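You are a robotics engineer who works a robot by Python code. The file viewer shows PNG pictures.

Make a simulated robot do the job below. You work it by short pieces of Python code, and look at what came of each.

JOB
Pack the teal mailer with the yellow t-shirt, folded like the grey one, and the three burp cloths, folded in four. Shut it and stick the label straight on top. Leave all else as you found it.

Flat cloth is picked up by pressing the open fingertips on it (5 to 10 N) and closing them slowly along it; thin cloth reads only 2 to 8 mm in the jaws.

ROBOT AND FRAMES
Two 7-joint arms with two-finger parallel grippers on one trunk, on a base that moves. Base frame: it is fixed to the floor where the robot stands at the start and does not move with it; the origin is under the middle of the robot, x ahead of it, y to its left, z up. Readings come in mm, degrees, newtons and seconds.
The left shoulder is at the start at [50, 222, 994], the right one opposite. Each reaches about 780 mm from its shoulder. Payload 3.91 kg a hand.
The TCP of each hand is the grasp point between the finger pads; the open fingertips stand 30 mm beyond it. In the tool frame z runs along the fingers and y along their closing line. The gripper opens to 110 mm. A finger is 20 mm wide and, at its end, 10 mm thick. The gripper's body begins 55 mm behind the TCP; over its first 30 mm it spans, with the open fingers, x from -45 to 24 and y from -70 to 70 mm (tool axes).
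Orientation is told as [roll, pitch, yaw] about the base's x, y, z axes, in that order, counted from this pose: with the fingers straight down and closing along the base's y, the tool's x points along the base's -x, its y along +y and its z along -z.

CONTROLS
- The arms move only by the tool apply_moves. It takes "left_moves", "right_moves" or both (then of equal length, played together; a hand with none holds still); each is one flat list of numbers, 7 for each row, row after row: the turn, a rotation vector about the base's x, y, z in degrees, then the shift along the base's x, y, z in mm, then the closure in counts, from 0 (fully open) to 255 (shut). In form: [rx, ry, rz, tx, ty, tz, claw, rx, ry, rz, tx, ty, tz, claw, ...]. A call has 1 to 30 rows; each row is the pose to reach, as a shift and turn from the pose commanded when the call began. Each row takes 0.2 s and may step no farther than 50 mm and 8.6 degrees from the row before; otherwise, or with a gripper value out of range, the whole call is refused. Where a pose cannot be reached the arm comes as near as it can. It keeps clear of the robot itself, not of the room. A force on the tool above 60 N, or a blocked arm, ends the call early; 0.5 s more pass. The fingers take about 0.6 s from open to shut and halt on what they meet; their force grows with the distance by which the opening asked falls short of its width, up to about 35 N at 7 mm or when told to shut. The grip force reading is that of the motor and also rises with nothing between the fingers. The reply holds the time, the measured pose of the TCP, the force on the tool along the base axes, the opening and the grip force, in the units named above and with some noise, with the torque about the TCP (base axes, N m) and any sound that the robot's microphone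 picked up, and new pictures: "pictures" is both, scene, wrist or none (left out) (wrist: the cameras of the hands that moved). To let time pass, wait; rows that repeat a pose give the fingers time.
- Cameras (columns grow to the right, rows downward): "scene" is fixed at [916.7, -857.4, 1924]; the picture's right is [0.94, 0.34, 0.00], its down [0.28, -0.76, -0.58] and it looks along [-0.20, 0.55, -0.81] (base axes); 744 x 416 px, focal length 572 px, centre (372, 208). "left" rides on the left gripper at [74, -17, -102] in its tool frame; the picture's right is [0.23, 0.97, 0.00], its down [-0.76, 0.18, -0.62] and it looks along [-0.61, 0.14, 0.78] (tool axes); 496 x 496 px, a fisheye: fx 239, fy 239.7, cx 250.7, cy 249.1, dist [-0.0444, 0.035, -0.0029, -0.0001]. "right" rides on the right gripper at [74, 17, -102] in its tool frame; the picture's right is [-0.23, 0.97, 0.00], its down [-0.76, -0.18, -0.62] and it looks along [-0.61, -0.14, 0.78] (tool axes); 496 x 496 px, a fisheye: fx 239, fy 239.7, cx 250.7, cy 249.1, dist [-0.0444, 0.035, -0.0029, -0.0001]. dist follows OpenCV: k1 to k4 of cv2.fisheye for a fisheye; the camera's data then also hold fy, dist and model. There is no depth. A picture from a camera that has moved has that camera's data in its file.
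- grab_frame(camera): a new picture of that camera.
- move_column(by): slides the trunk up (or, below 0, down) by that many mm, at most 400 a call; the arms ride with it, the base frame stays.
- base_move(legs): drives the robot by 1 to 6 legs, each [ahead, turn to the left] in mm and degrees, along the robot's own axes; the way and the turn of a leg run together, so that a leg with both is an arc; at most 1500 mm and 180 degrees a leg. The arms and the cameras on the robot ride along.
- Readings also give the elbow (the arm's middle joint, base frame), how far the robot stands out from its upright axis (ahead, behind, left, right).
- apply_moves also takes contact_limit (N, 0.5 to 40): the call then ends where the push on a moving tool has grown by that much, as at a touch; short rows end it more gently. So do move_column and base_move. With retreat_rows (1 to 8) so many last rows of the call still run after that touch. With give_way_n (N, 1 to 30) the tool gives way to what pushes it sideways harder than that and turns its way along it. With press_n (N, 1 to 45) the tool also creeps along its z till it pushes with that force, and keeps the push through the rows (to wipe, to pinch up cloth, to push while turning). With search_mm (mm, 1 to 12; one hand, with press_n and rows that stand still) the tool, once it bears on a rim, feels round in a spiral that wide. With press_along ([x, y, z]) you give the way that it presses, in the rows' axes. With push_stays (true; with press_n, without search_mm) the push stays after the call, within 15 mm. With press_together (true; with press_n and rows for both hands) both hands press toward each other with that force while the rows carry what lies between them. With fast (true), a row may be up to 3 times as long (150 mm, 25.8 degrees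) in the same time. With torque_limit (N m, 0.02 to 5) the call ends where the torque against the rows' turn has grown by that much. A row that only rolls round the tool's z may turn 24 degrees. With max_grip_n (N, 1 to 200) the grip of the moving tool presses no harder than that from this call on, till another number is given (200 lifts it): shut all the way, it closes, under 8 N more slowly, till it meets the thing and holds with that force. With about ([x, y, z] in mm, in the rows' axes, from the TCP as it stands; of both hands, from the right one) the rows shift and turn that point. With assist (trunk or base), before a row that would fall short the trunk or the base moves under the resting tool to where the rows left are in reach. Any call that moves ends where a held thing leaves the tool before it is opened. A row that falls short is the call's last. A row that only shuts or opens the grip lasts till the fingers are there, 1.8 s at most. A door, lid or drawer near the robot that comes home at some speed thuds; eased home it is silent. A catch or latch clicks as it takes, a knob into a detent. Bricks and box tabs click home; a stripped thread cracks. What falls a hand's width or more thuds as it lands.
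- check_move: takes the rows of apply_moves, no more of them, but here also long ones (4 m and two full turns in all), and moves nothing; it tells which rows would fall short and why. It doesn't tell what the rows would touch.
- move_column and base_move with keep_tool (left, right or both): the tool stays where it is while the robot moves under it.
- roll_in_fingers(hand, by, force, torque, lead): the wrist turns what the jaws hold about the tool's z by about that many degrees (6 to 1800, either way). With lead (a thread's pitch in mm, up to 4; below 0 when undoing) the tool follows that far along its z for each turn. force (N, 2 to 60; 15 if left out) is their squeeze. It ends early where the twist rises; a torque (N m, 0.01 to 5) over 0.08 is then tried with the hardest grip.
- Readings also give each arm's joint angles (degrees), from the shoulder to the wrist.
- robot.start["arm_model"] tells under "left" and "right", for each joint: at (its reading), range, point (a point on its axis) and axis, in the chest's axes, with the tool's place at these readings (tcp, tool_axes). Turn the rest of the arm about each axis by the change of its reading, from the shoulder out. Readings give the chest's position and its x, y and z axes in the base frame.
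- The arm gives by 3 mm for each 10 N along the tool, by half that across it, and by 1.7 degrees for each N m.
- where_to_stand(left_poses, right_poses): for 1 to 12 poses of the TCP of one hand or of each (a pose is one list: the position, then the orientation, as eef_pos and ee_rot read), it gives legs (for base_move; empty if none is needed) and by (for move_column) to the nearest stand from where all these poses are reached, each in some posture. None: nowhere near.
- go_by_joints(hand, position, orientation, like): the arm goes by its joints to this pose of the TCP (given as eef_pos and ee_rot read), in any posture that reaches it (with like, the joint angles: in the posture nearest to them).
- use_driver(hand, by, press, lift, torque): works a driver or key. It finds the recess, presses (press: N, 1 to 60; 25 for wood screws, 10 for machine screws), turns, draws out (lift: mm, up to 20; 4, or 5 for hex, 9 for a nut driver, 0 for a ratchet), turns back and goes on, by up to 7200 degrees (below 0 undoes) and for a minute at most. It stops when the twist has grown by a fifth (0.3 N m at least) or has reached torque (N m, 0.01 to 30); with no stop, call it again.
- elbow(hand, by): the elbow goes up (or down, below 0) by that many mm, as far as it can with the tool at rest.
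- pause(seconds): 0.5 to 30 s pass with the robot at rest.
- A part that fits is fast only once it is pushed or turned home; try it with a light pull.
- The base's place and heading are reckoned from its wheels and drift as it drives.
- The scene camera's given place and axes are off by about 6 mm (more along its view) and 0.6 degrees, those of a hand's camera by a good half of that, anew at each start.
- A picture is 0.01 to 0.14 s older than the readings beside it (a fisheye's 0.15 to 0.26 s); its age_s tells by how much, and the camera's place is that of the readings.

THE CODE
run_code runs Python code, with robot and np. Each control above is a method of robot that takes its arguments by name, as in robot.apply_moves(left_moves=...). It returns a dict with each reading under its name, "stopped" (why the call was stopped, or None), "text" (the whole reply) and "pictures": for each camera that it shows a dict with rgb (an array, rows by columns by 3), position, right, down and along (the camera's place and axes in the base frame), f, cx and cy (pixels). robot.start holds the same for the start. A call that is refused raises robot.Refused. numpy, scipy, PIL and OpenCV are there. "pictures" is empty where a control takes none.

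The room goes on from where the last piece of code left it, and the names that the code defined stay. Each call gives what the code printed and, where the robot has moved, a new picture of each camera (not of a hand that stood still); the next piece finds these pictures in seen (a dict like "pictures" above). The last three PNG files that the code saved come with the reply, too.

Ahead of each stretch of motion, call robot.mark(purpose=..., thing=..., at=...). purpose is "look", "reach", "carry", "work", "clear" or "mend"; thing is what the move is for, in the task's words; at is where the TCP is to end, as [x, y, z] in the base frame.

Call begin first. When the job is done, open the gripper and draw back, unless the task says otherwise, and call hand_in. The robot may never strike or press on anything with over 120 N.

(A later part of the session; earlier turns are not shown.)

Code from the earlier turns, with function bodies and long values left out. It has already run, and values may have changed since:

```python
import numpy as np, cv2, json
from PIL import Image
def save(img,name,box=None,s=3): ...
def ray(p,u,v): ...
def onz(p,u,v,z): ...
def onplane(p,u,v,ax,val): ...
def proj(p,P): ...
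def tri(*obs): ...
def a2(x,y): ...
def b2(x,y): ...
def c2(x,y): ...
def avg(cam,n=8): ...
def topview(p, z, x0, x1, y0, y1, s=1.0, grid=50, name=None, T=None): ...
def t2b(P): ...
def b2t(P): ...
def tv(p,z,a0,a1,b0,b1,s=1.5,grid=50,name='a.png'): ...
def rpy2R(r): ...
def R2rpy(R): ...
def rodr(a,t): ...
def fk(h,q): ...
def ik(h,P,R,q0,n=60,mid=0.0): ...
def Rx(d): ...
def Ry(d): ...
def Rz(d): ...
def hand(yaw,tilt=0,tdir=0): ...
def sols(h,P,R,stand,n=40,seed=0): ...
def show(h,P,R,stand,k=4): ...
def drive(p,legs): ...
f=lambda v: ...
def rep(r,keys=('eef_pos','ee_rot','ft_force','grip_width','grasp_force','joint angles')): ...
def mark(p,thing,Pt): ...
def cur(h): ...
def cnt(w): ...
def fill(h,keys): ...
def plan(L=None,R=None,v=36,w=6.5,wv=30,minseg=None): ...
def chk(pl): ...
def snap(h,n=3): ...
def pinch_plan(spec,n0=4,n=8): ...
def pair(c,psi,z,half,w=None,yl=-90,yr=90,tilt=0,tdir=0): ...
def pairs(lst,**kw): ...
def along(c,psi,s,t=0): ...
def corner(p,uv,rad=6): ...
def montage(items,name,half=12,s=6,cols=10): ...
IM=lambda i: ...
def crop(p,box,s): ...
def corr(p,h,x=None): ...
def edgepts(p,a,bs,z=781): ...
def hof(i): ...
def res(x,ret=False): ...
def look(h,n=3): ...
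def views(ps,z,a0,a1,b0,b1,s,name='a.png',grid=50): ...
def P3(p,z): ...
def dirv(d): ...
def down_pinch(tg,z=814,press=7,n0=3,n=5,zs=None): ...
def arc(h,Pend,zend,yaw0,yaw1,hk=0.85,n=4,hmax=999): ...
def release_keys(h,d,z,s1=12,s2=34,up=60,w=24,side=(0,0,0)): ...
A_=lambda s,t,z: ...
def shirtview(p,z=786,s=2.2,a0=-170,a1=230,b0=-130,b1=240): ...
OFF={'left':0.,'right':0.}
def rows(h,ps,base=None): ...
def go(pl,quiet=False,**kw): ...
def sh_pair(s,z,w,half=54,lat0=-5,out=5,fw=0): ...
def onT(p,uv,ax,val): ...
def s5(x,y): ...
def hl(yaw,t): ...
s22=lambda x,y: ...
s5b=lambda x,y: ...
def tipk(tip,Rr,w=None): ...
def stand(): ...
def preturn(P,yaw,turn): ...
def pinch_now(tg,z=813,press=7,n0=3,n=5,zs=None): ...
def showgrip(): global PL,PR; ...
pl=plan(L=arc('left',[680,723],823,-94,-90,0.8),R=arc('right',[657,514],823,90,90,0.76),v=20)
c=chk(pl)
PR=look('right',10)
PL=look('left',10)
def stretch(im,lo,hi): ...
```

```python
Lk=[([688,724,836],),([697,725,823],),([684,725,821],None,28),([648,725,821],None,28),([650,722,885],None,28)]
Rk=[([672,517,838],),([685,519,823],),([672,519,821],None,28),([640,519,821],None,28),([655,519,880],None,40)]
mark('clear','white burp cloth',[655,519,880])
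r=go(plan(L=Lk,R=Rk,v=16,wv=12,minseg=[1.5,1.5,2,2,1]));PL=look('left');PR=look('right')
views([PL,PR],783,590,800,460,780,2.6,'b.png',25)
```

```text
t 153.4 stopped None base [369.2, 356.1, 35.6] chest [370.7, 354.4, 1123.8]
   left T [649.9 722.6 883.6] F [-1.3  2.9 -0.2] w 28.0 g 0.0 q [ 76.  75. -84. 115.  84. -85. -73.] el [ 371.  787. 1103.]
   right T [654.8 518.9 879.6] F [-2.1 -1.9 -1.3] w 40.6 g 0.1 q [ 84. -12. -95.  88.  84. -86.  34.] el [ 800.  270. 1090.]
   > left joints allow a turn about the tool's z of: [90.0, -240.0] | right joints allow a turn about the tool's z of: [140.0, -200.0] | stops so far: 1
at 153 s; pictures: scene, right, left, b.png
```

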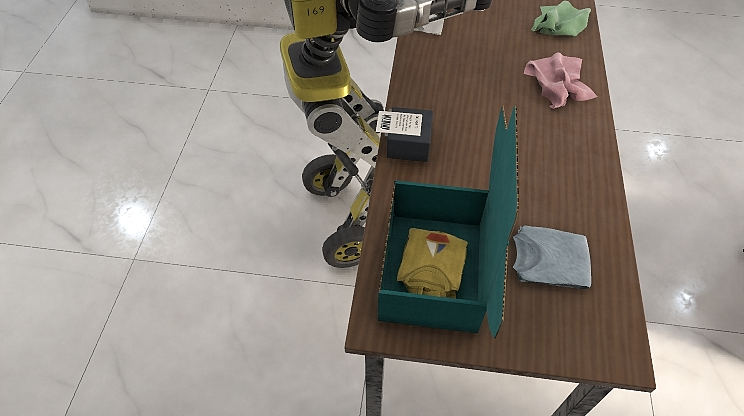

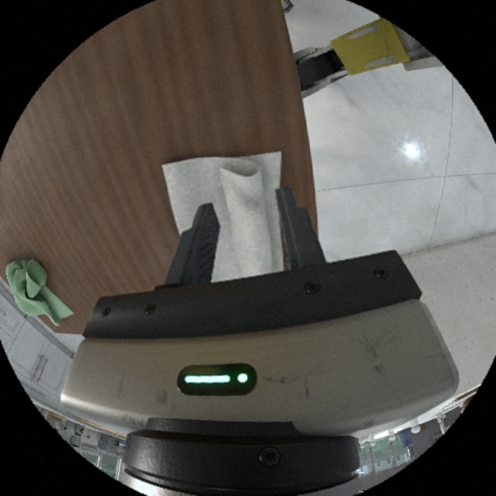

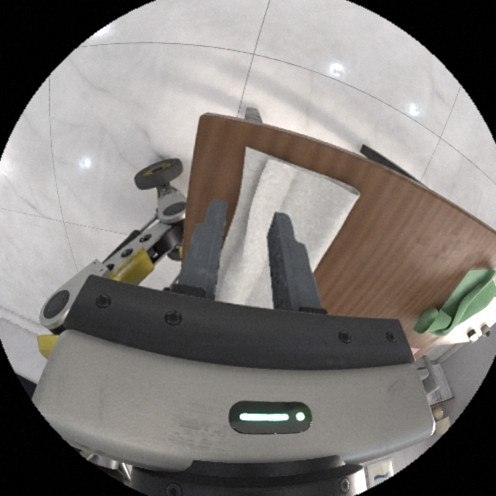

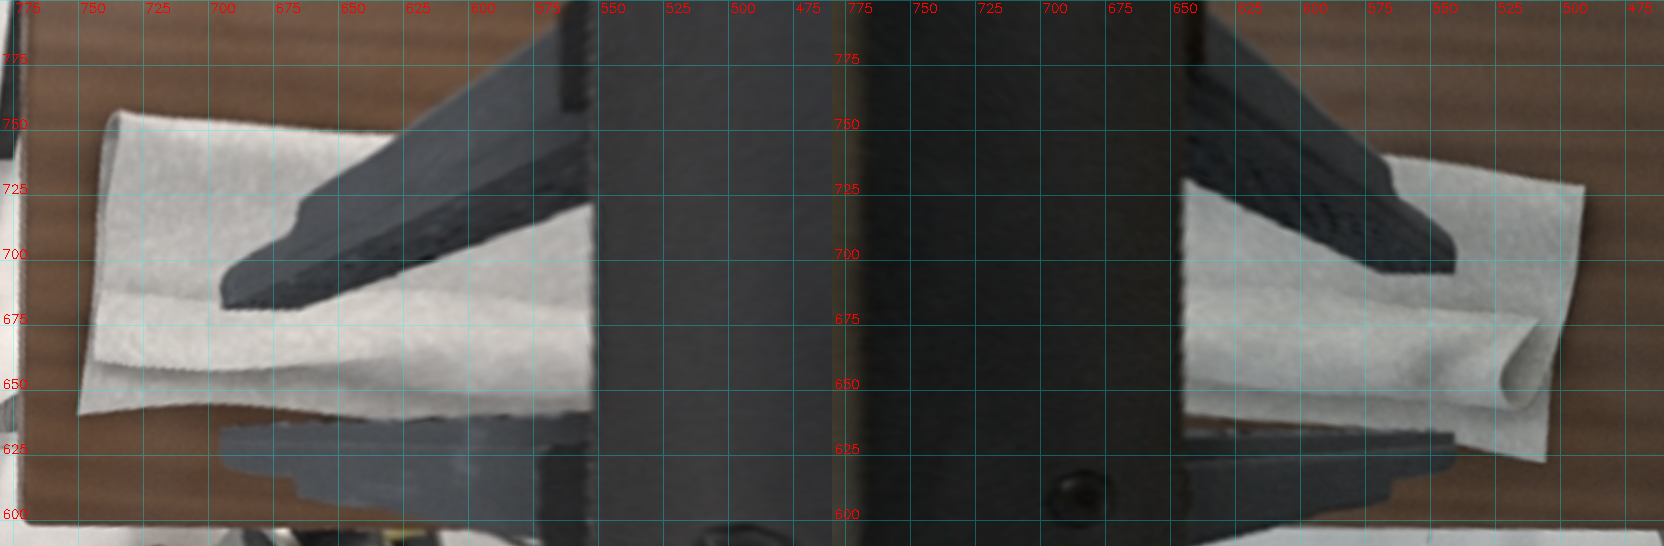

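```python
def spread(tg,z=813.5,press=6,n=5,n0=3,zs=None):
    """tg: hand -> (xy centre, R, gap0, gap1, dir in which the centre moves per half opening)"""
    kw={('L' if h=='left' else 'R'):[(P3(t[0],(zs or {}).get(h,z)+22),t[1],t[2]),(P3(t[0],(zs or {}).get(h,z)),)] for h,t in tg.items()}
    r=go(plan(**kw,v=22,minseg=[1,1.5]),quiet=True)
    if r['stopped']: return r
    print('down',{h:(b2t(r[h+'_eef_pos']).round(1).tolist(),r[h+'_ft_force'][2]) for h in tg})
    pl={}
    for h,t in tg.items():
        P,Rr,w=cur(h);P=P+[0,0,-1];ps=[(P,Rr,t[2])]*n0
        for i in range(1,n+1): ps.append((P+np.array(t[4])*(t[3]-t[2])/2*i/n,Rr,t[2]+(t[3]-t[2])*i/n))
        pl[h]=ps+[ps[-1]]
    return go(pl,press_n=press)
mark('mend','white burp cloth',[676,535,812])
r=spread({'left':((674,715),hand(-90,1,180+180),36,47,dirv(0)),'right':((662.5,535),hand(90,1,0),41,68,dirv(0))},n=3)
r=go(plan(L=[(cur('left')[0]+[2,0,20],),(cur('left')[0]+[12,0,42],)],R=[(cur('right')[0]+[2,0,20],),(cur('right')[0]+[14,0,42],)],v=20),quiet=True)
PL=look('left');PR=look('right');views([PL,PR],783,590,800,460,780,2.6,'b.png',25)
```

```text
down {'left': ([674.1, 714.9, 813.5], 1.5), 'right': ([662.1, 535.1, 813.5], 0.4)}
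t 156.6 stopped None base [369.2, 356.1, 35.6] chest [370.4, 353.9, 1124.2]
   left T [679.4 714.5 812.9] F [-2.2  2.6  5.7] w 47.0 g 0.9 q [ 70.  67. -90. 108.  77. -75. -71.] el [ 408.  785. 1079.]
   right T [675.7 535.5 811.8] F [-3.6 -1.8  5.1] w 68.3 g 0.0 q [  77.  -15. -101.   77.   78.  -80.   28.] el [ 787.  276. 1055.]
   > left joints allow a turn about the tool's z of: [100.0, -240.0] | right joints allow a turn about the tool's z of: [150.0, -200.0] | stops so far: 1
at 158 s; pictures: scene, right, left, b.png
```

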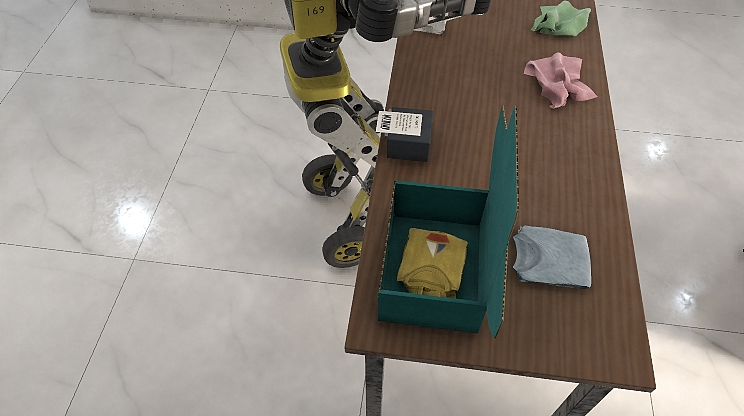

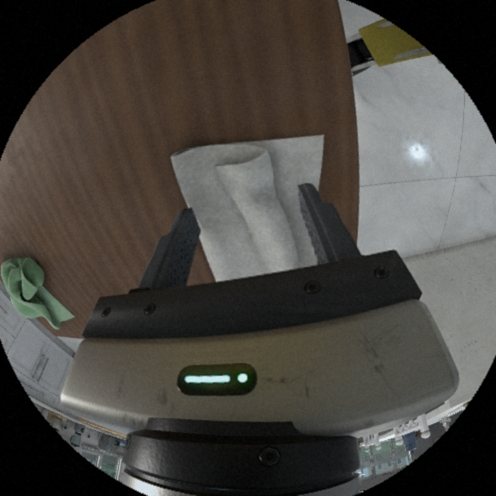

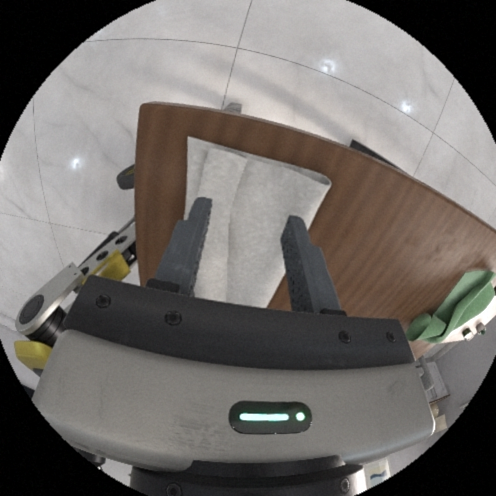

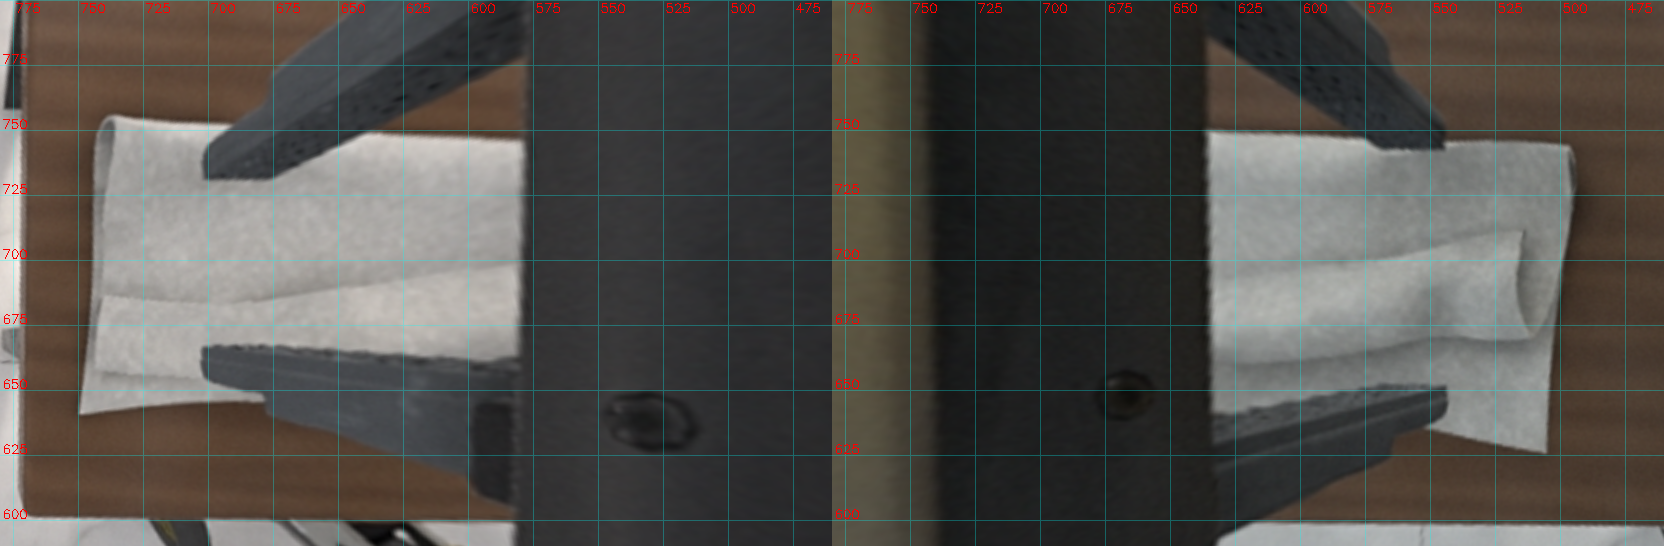

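```python
mark('mend','white burp cloth',[664,535,812])
r=spread({'left':((685,715),hand(-90,0.5,180),4,66,dirv(180)),'right':((706,535),hand(90,0.5,180),4,92,dirv(180))},n=8,z=814.5,press=5)
r=go(plan(L=[(cur('left')[0]+[0,0,20],),(cur('left')[0]+[25,0,65],)],R=[(cur('right')[0]+[0,0,20],),(cur('right')[0]+[22,-8,55],None,70)],v=24),quiet=True)
PL=look('left');PR=look('right');views([PL,PR],783,590,800,460,780,2.6,'b.png',25)
```

```text
down {'left': ([684.4, 714.6, 814.6], 0.6), 'right': ([705.7, 535.4, 814.7], 0.5)}
t 161.9 stopped None base [369.2, 356.1, 35.6] chest [370.6, 354.0, 1124.2]
   left T [655.3 714.5 812.7] F [0.4 1.8 5.9] w 66.1 g 0.0 q [ 68.  71. -88. 111.  76. -75. -71.] el [ 387.  785. 1082.]
   right T [663.3 535.5 812.7] F [ 0.2 -1.2  4.9] w 91.6 g 0.1 q [ 75. -15. -99.  79.  77. -81.  28.] el [ 785.  275. 1048.]
   > left joints allow a turn about the tool's z of: [100.0, -240.0] | right joints allow a turn about the tool's z of: [160.0, -200.0] | stops so far: 1
at 163 s; pictures: scene, right, left, b.png
```

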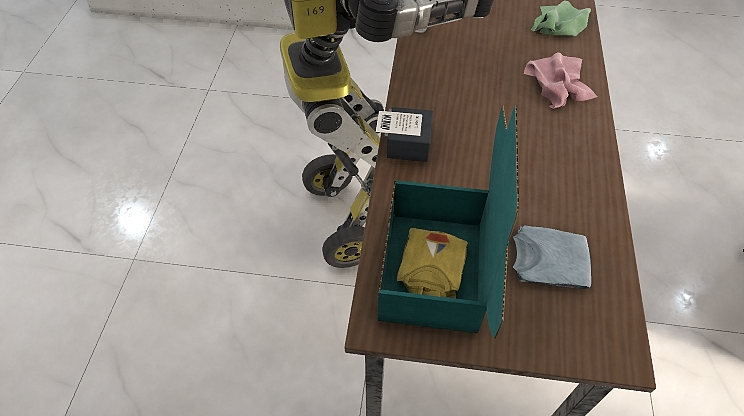

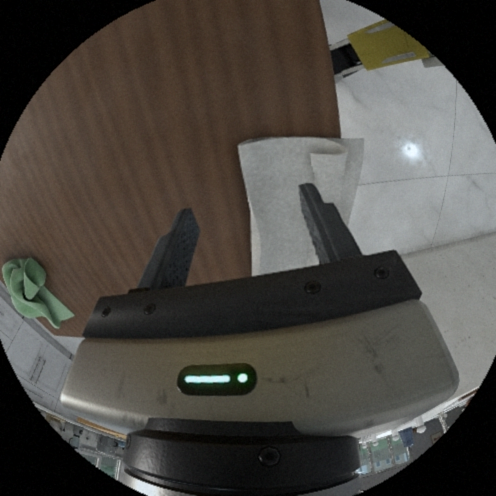

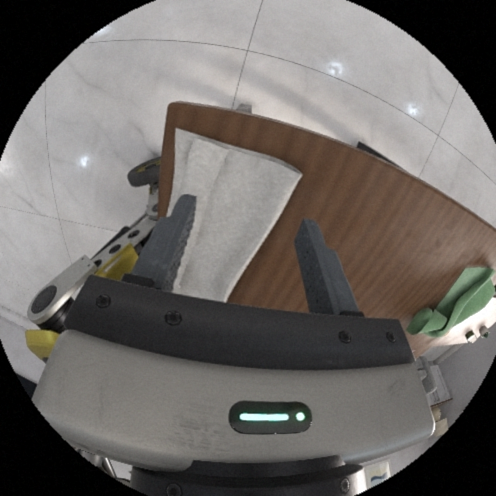

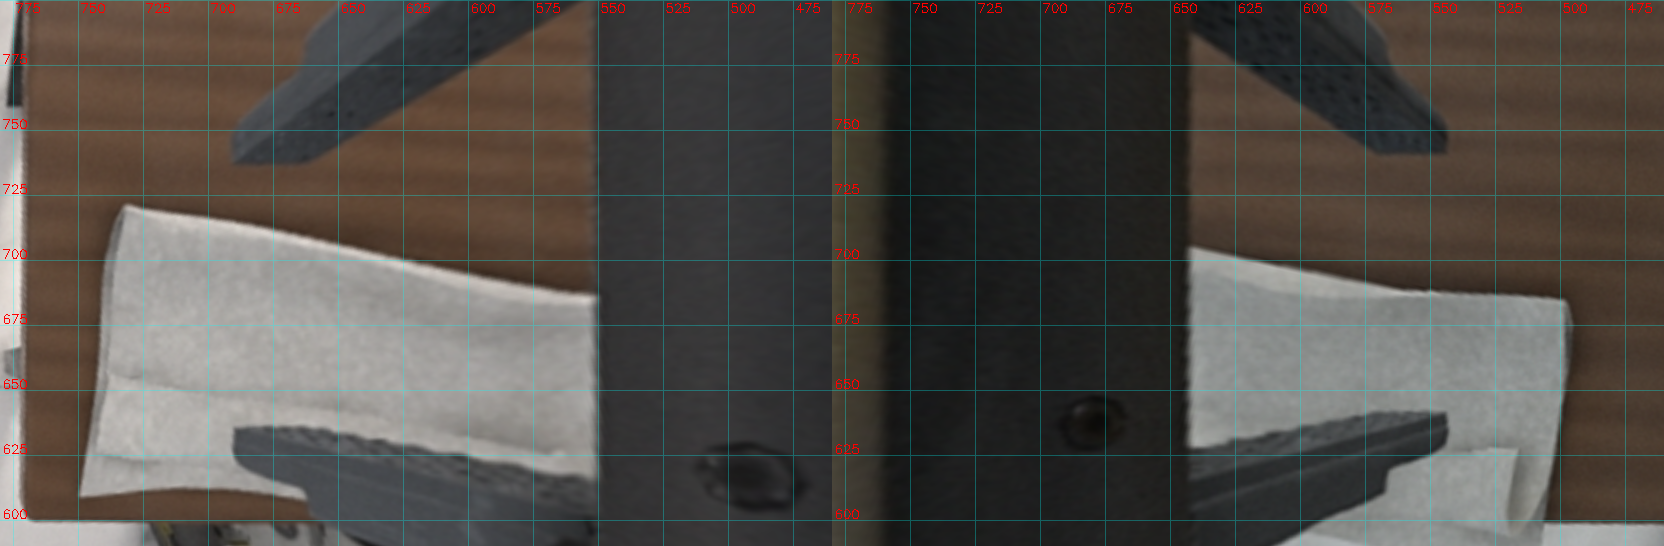

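```python
mark('mend','white burp cloth',[712,460,812])
def hs(h,yw,t): return hand((-90 if h=='left' else 90)+yw,t,180+yw)
r=go(plan(L=[([670,715,838],hs('left',-8,.43),40),([670,715,814],)],R=[([645,535,838],hs('right',-8,.8),40),([645,535,814],)],v=22,minseg=[1,1.5]),quiet=True)
pl={}
for h,Pe,t in(('left',[710,640],.43),('right',[712,458.5],.8)):
    P=cur(h)[0]+[0,0,-1];ps=[(P,hs(h,-8,t),40)]*3
    for i in range(1,8):
        f=(1-np.cos(np.pi*i/7))/2;ps.append((P+f*(P3(Pe,P[2])-P),hs(h,-8+8*f,t),40))
    pl[h]=ps
c=chk(pl)
if c.get('every row is in reach') is not None:
    r=go(pl,press_n=7)
    PL=look('left');PR=look('right');views([PL,PR],783,590,800,400,720,2.6,'b.png',25)
```

```text
check 10 rows: every row is in reach
t 167.0 stopped None base [369.2, 356.1, 35.6] chest [370.0, 354.0, 1123.9]
   left T [710.  641.  813.3] F [-2.6  4.6  7. ] w 40.0 g 0.1 q [ 67.  56. -85. 110.  73. -81. -59.] el [ 459.  773. 1054.]
   right T [710.6 460.1 812.6] F [-2.2  0.8  8.8] w 40.6 g 0.1 q [  76.    2. -100.   96.   76.  -81.   29.] el [ 835.  202. 1050.]
   > left joints allow a turn about the tool's z of: [110.0, -230.0] | right joints allow a turn about the tool's z of: [160.0, -200.0] | stops so far: 1
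at 167 s; pictures: scene, right, left, b.png
```

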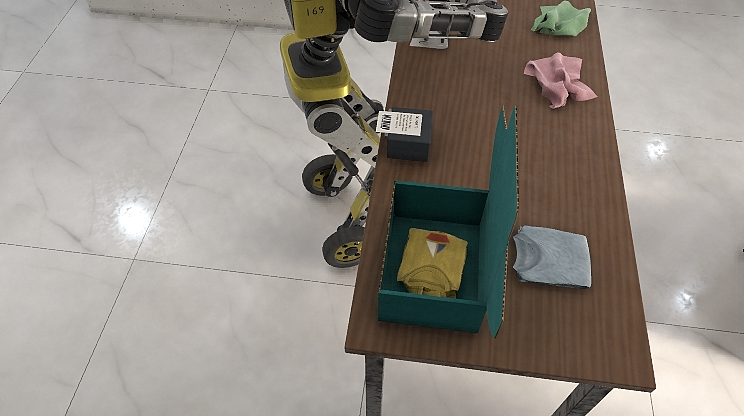

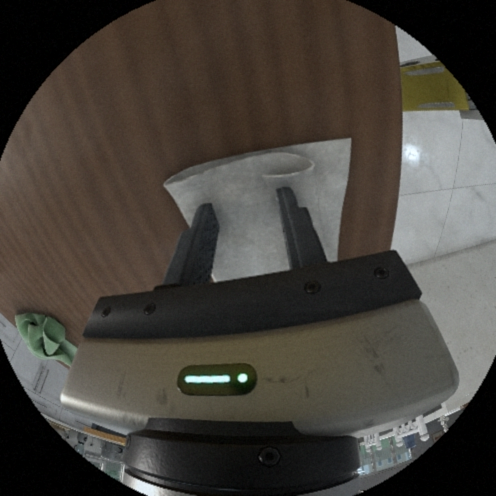

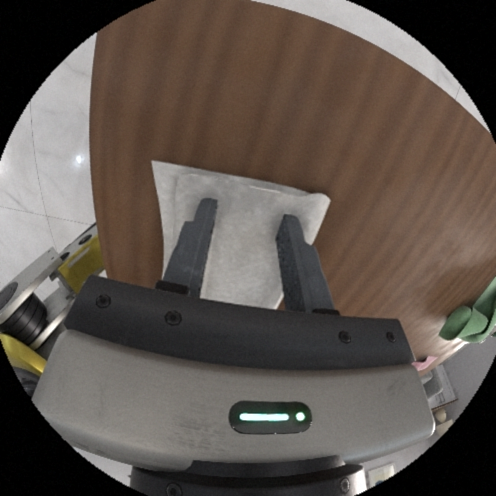

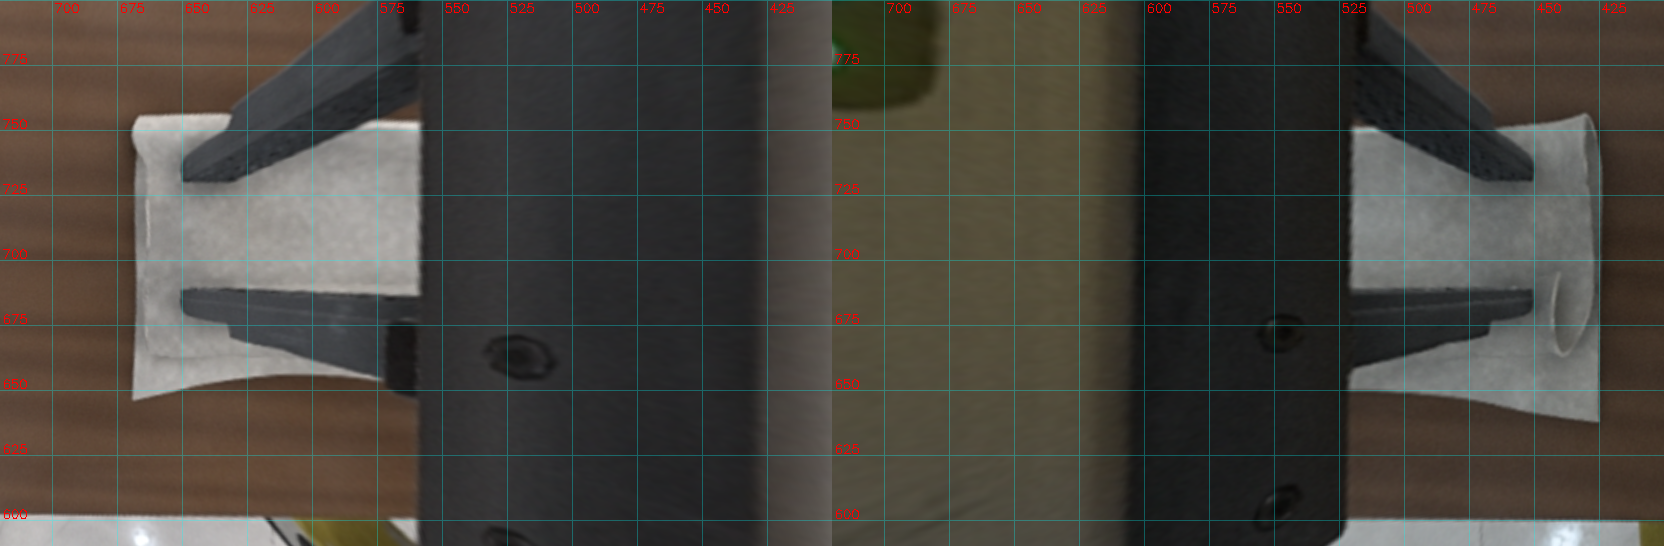

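```python
def open_press(g0,g1,t0,t1,press,n=4,n0=2):
    pl={}
    for h in('left','right'):
        P=cur(h)[0]+[0,0,-OFF[h]];ps=[(P,hs(h,0,t0[h]),g0)]*n0
        for i in range(1,n+1):
            f=i/n;ps.append((P+dirv(180)*(g1-g0)/2*f,hs(h,0,t0[h]+f*(t1[h]-t0[h])),g0+(g1-g0)*f))
        pl[h]=ps+[ps[-1]]
    return go(pl,press_n=press)
mark('mend','white burp cloth',[678,460,812])
r=open_press(40,70,{'left':.6,'right':.9},{'left':.2,'right':.5},16,n0=3)
PL=look('left');PR=look('right');views([PL,PR],783,590,800,400,720,2.6,'b.png',25)
```

```text
t 168.9 stopped None base [369.2, 356.1, 35.6] chest [370.6, 353.2, 1123.9]
   left T [697.7 639.2 812.5] F [ 2.2  2.1 14.2] w 68.9 g 0.0 q [ 66.  58. -85. 112.  73. -81. -57.] el [ 451.  775. 1055.]
   right T [698.4 458.9 812.2] F [ 3.  -2.4 16.2] w 68.6 g 0.0 q [  76.    1. -100.   97.   75.  -81.   31.] el [ 832.  207. 1048.]
   > left joints allow a turn about the tool's z of: [110.0, -230.0] | right joints allow a turn about the tool's z of: [160.0, -200.0] | stops so far: 1
at 169 s; pictures: scene, right, left, b.png
```

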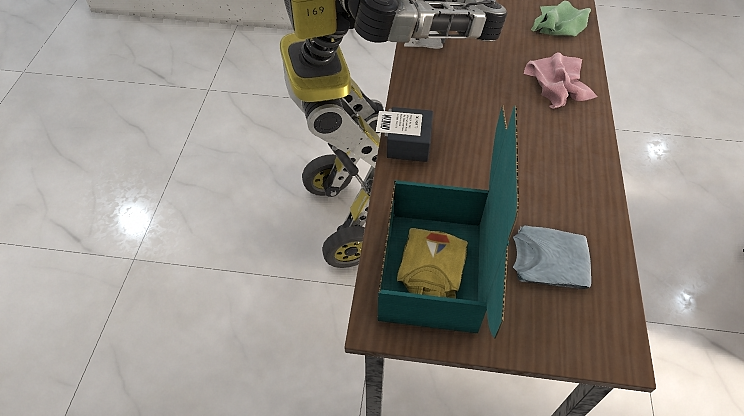

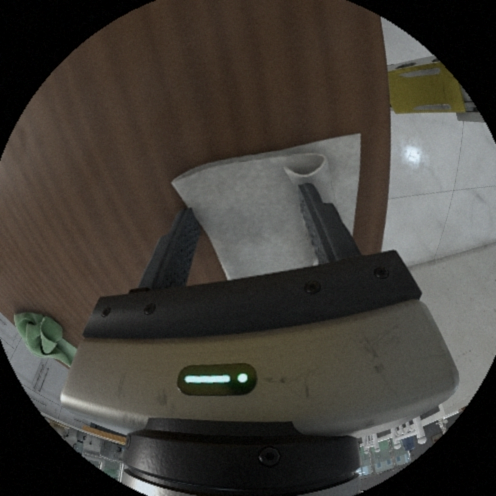

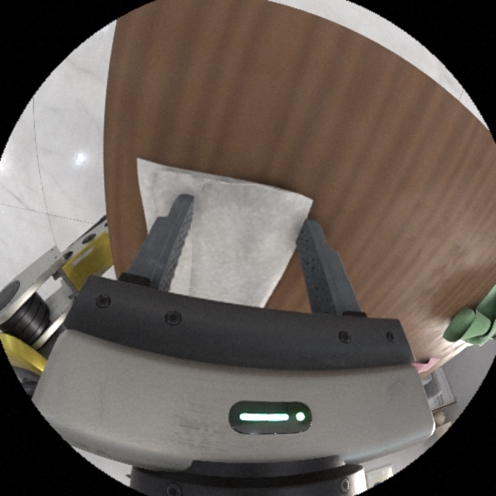

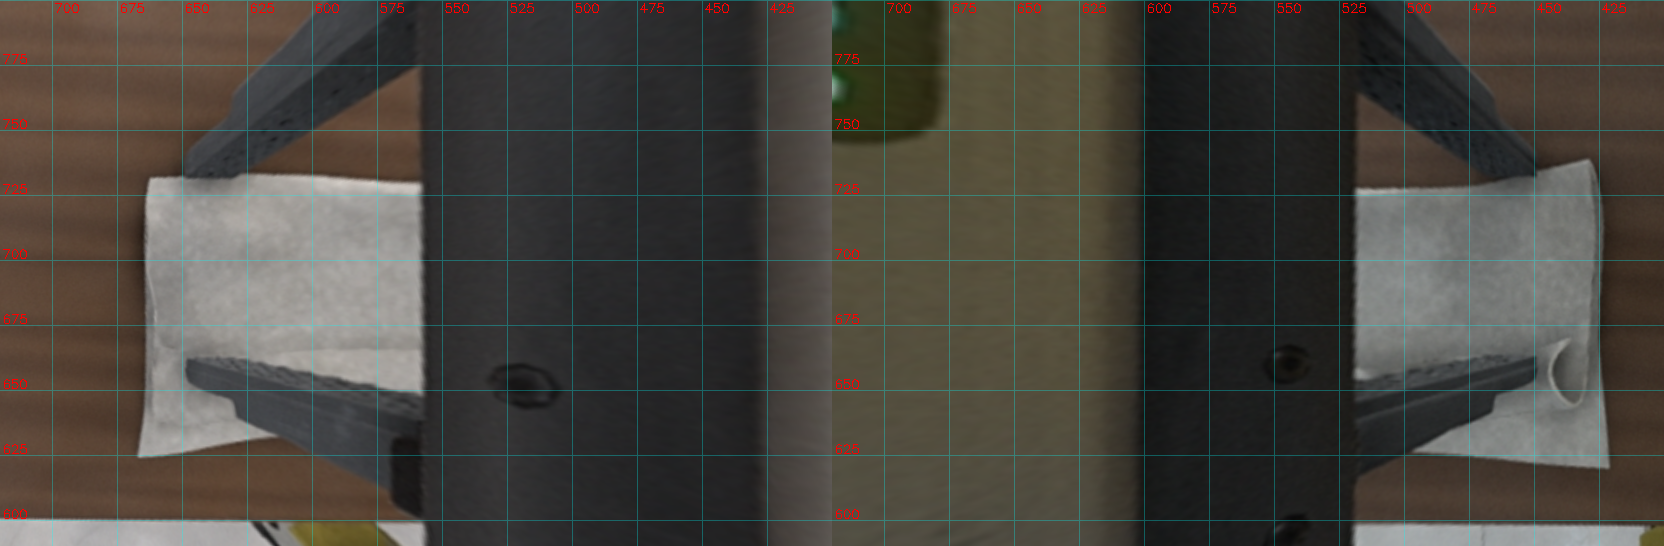

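```python
def tl(g,dh): return np.degrees(np.arctan(dh/(g+7)))
mark('mend','white burp cloth',[655,470,812])
r=go(plan(L=[([697,639,832],None,69),([694,592,840],hs('left',0,tl(25,2)),25),([692.5,590,815],)],R=[([698,459,835],None,69),([694,468,842],hs('right',0,tl(25,2)),25),([692.5,470,815],)],v=20,wv=22,minseg=[1,1,1.5]),quiet=True)
def plough(hands,g0,g1,d0,d1,press=7,n=8,n0=3,hd=180):
    pl={}
    for h in hands:
        P=cur(h)[0]+[0,0,-max(1,OFF[h])];ps=[(P,hs(h,hd-180,tl(g0,d0)),g0)]*n0
        for i in range(1,n+1):
            f=i/n;g=g0+(g1-g0)*f;ps.append((P+dirv(hd)*((g-g0)/2+30*(np.sin(np.radians(tl(g0,d0)))-np.sin(np.radians(tl(g,d0+f*(d1-d0)))))),hs(h,hd-180,tl(g,d0+f*(d1-d0))),g))
        pl[h]=ps+[ps[-1]]
    return go(pl,press_n=press)
r=plough(('left','right'),25,102,2,2.3)
PL=look('left');PR=look('right');views([PL,PR],783,580,790,400,720,2.6,'b.png',25)
```

```text
t 173.5 stopped None base [369.2, 356.1, 35.6] chest [370.6, 354.0, 1123.9]
   left T [652.1 590.1 812.4] F [-0.2  2.3  6.7] w 101.9 g 1.0 q [ 63.  60. -86. 126.  68. -83. -46.] el [ 438.  776. 1048.]
   right T [652.3 469.7 812.3] F [ 0.2 -0.4  5.6] w 101.9 g 1.0 q [  74.   -5. -100.   98.   73.  -83.   38.] el [ 814.  233. 1040.]
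   > left joints allow a turn about the tool's z of: [130.0, -220.0] | right joints allow a turn about the tool's z of: [150.0, -210.0] | stops so far: 1
at 174 s; pictures: scene, right, left, b.png
```

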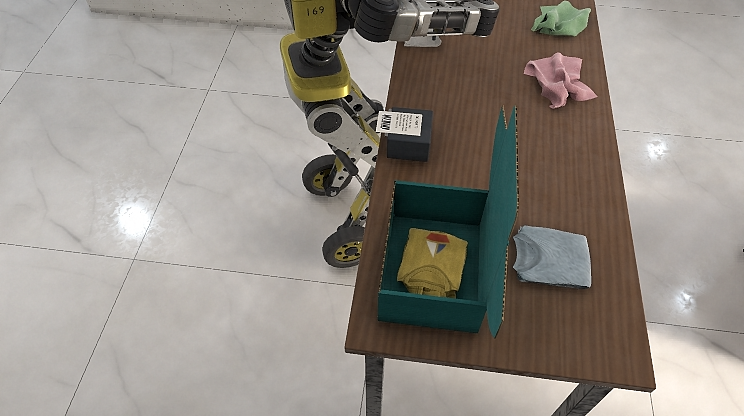

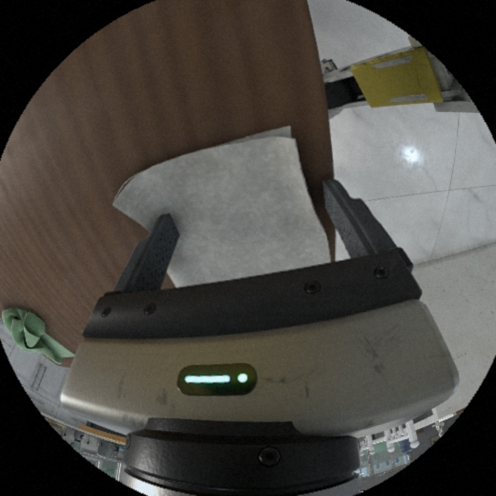

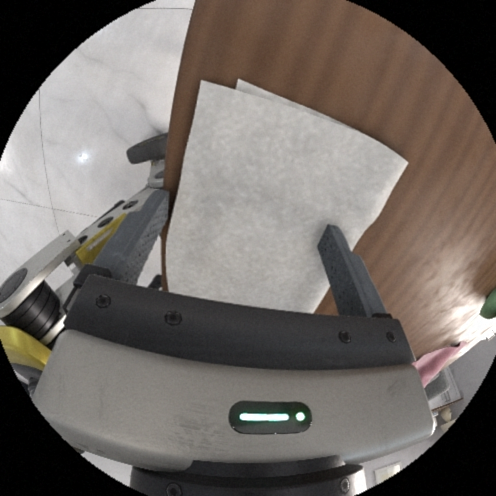

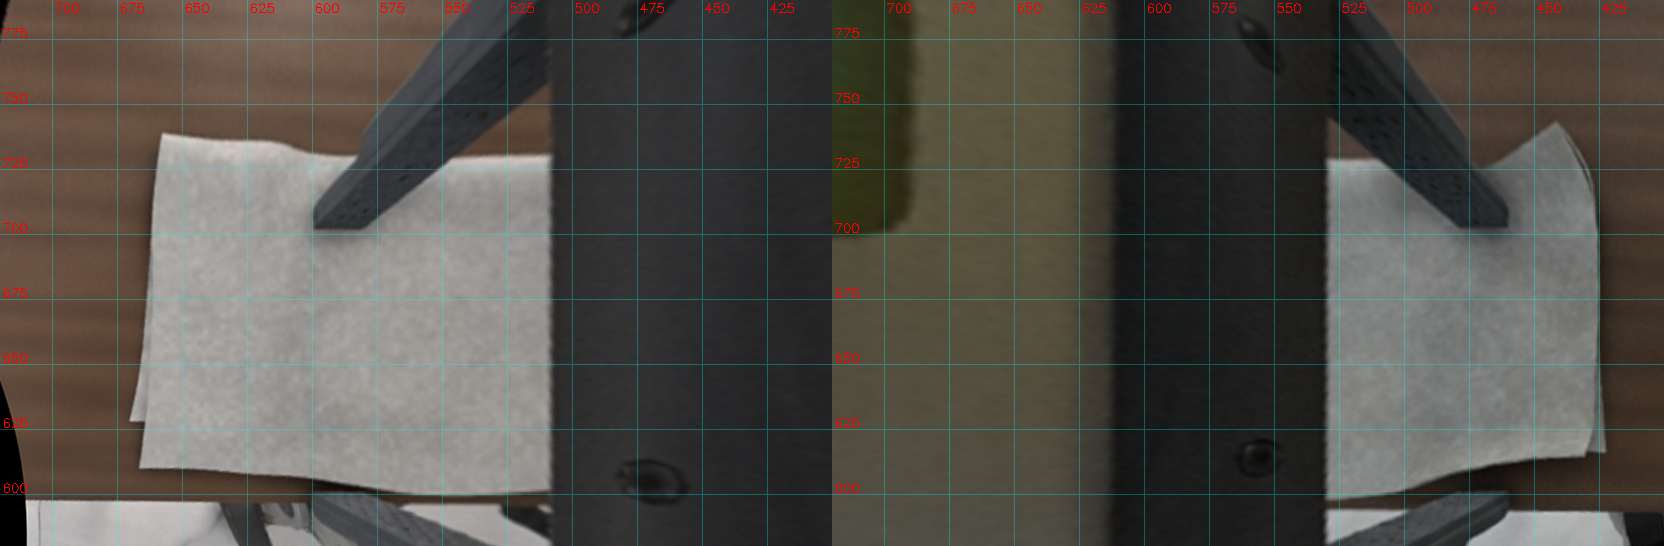

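```python
pl=plan(L=[([654,592,845],None,100),([730,690,890],hand(-85),60),([800,720,900],hand(-80),36)],R=[([654,470,845],None,100),([670,510,865],hand(45),60),([668,546,845],hand(0),50)],v=34,w=7.5)
c=chk(pl)
if c.get('every row is in reach') is not None:
    mark('reach','white burp cloth',[668,546,812]);r=go(pl);PL=look('left');PR=look('right');views([PL,PR],783,580,790,400,720,2.6,'b.png',25)
```

```text
check 17 rows: every row is in reach
t 177.2 stopped None base [369.2, 356.1, 35.6] chest [370.8, 354.4, 1125.0]
   left T [798.2 720.6 901.5] F [-1.2  2.4  0.8] w 35.8 g 0.0 q [ 78.  46. -77.  82.  82. -93. -68.] el [ 515.  761. 1082.]
   right T [667.1 545.3 845.2] F [ 0.3 -1.  -1.4] w 51.0 g 0.0 q [ 71. -16. -90.  78.  71. -91. 116.] el [ 778.  277. 1035.]
   > left joints allow a turn about the tool's z of: [100.0, -240.0] | right joints allow a turn about the tool's z of: [60.0, -290.0] | stops so far: 1
at 177 s; pictures: scene, right, left, b.png
```

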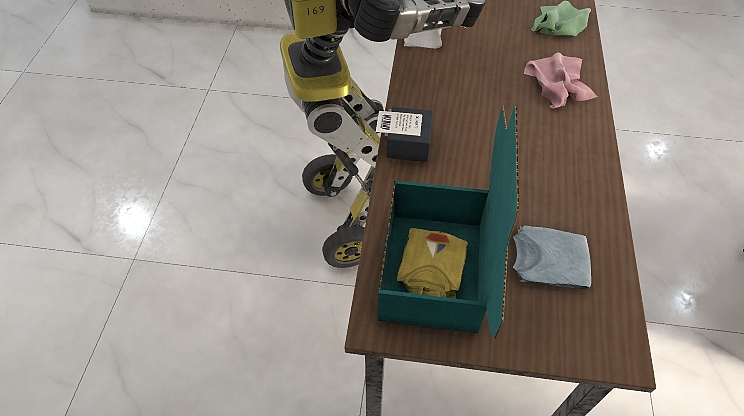

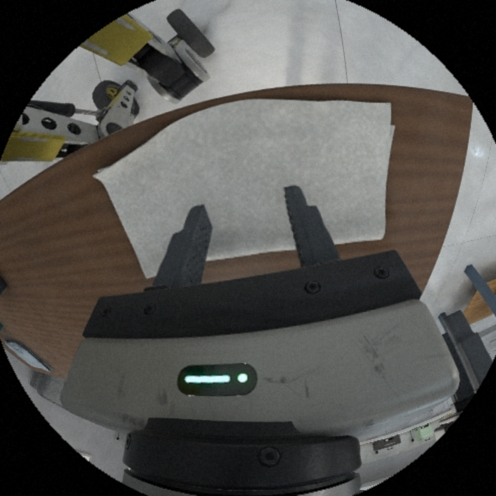

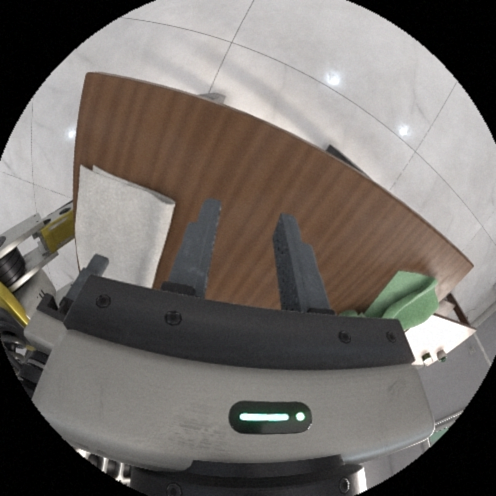

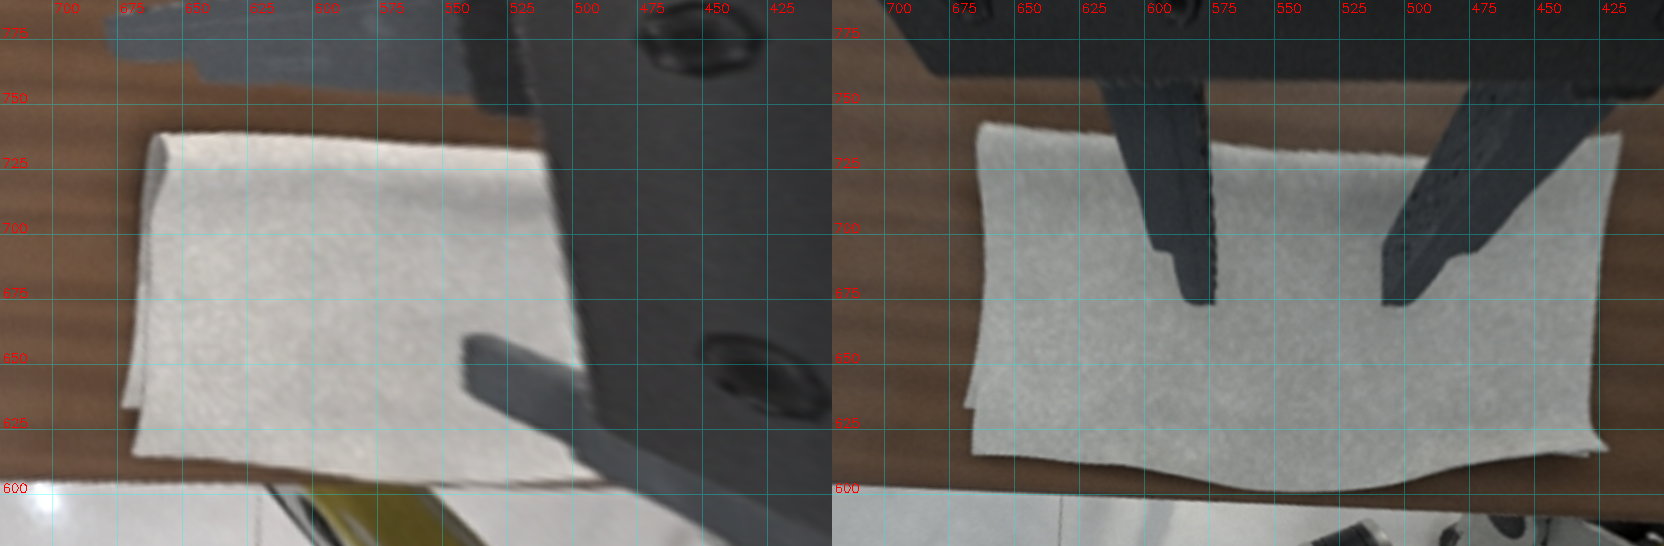

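```python
r=pinch_now({'right':((669,545),hand(0),52,None)},z=813.5,n=8,press=8)
PR=look('right');save(PR['rgb'],'a.png',(80,80,400,300),4)
```

```text
down {'right': ([668.9, 545.6, 813.7], -0.5)}
t 181.5 stopped None base [369.2, 356.1, 35.6] chest [370.4, 354.0, 1123.3]
   left T [797.4 720.4 901.5] F [-0.8  2.8  1.3] w 35.8 g 0.0 q [ 78.  46. -77.  83.  82. -93. -68.] el [ 515.  761. 1081.]
   right T [667.6 546.2 814.3] F [-2.6 -1.1  9.7] w 6.4 g 27.5 q [ 69. -16. -93.  76.  70. -87. 115.] el [ 774.  277. 1023.]
   > right joints allow a turn about the tool's z of: [60.0, -290.0] | stops so far: 1
at 182 s; pictures: scene, right, a.png
```

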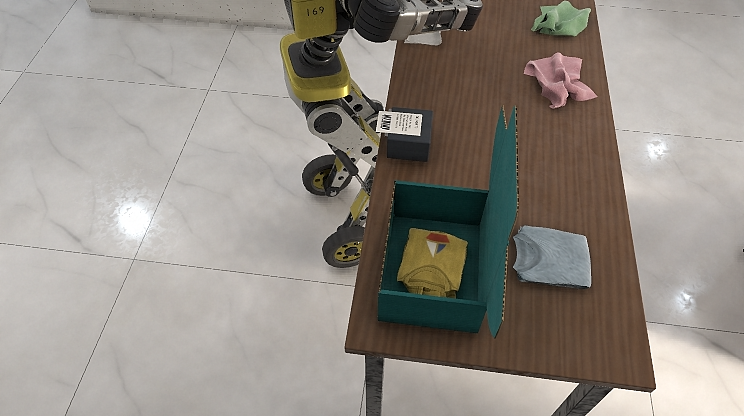

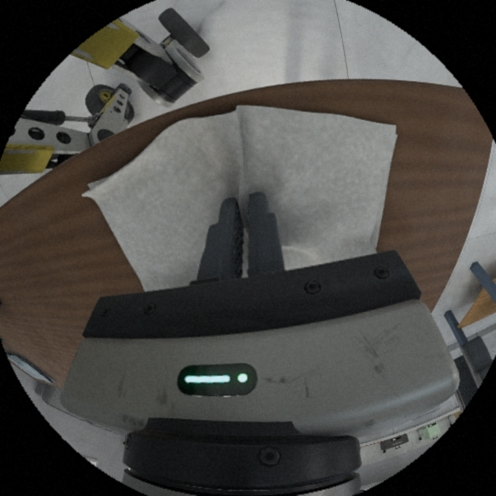

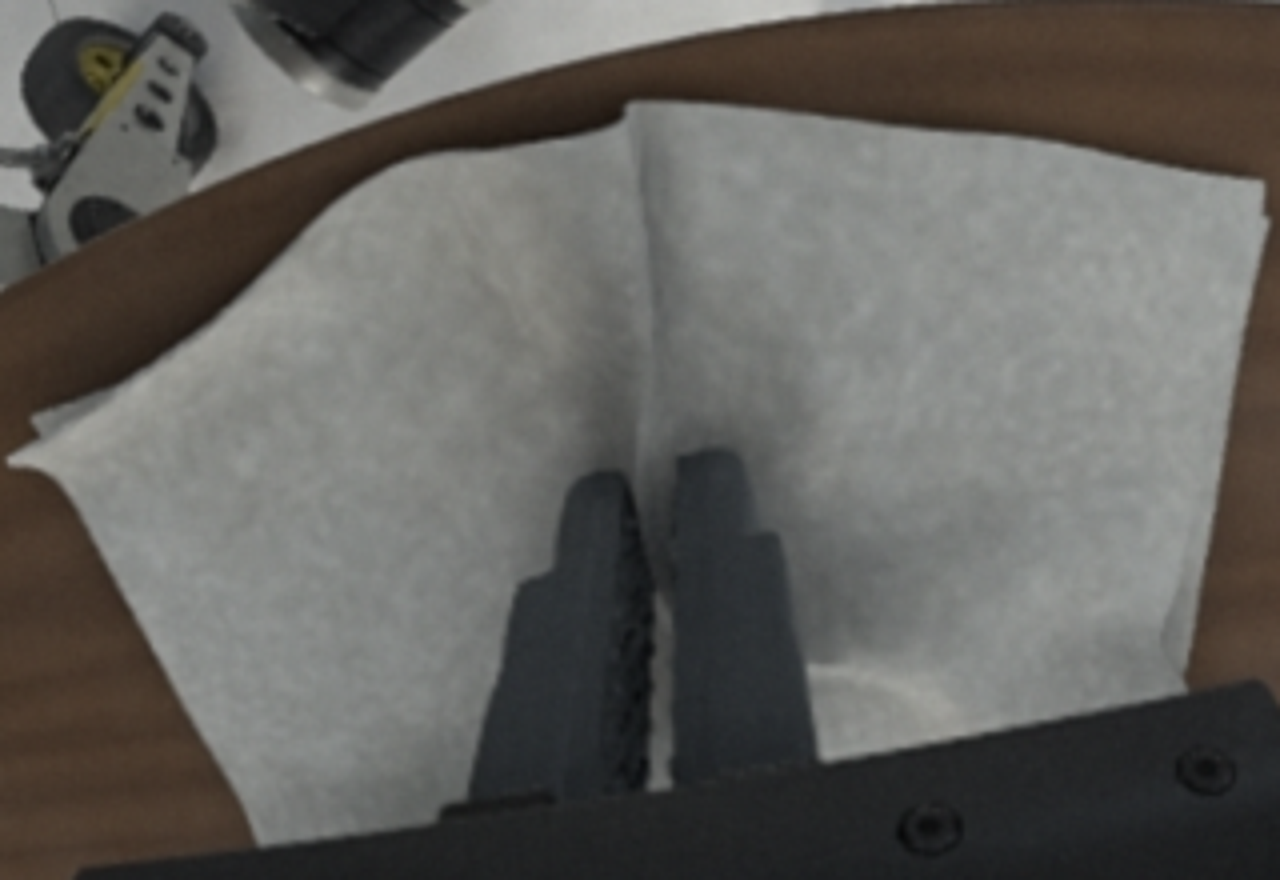

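```python
views([PR],783,580,790,400,720,2.6,'b.png',25)
mark('carry','white burp cloth',[758,-440,990])
pl=plan(R=[([672,540,870],),([720,480,960],hand(15)),([850,290,1030],hl(52,6))],v=32)
c=chk(pl)
if c.get('every row is in reach') is not None:
    r=go(pl,quiet=True)
    r=robot.base_move(legs=[[0,-37]]);rep(r)
    SCN=look('scene');PR=look('right');save(SCN['rgb'],'a.png',(380,20,560,170),6)
```

```text
check 14 rows: every row is in reach
t 187.4 stopped None base [368.7, 355.3, -1.5] chest [370.7, 354.6, 1124.8]
   left T [999.6 411.2 900.7] F [-0.2  2.6 -0.3] w 35.8 g 0.0 q [ 78.  46. -77.  82.  82. -93. -68.] el [ 798.  615. 1082.]
   right T [ 781.1   34.7 1028.5] F [-2.1 -0.6 -0.7] w 3.4 g 35.4 q [ 100.   39.  -83.  114.   98. -103.   47.] el [ 623. -187. 1169.]
   > stops so far: 1
at 189 s; pictures: scene, right, left, b.png, a.png
```

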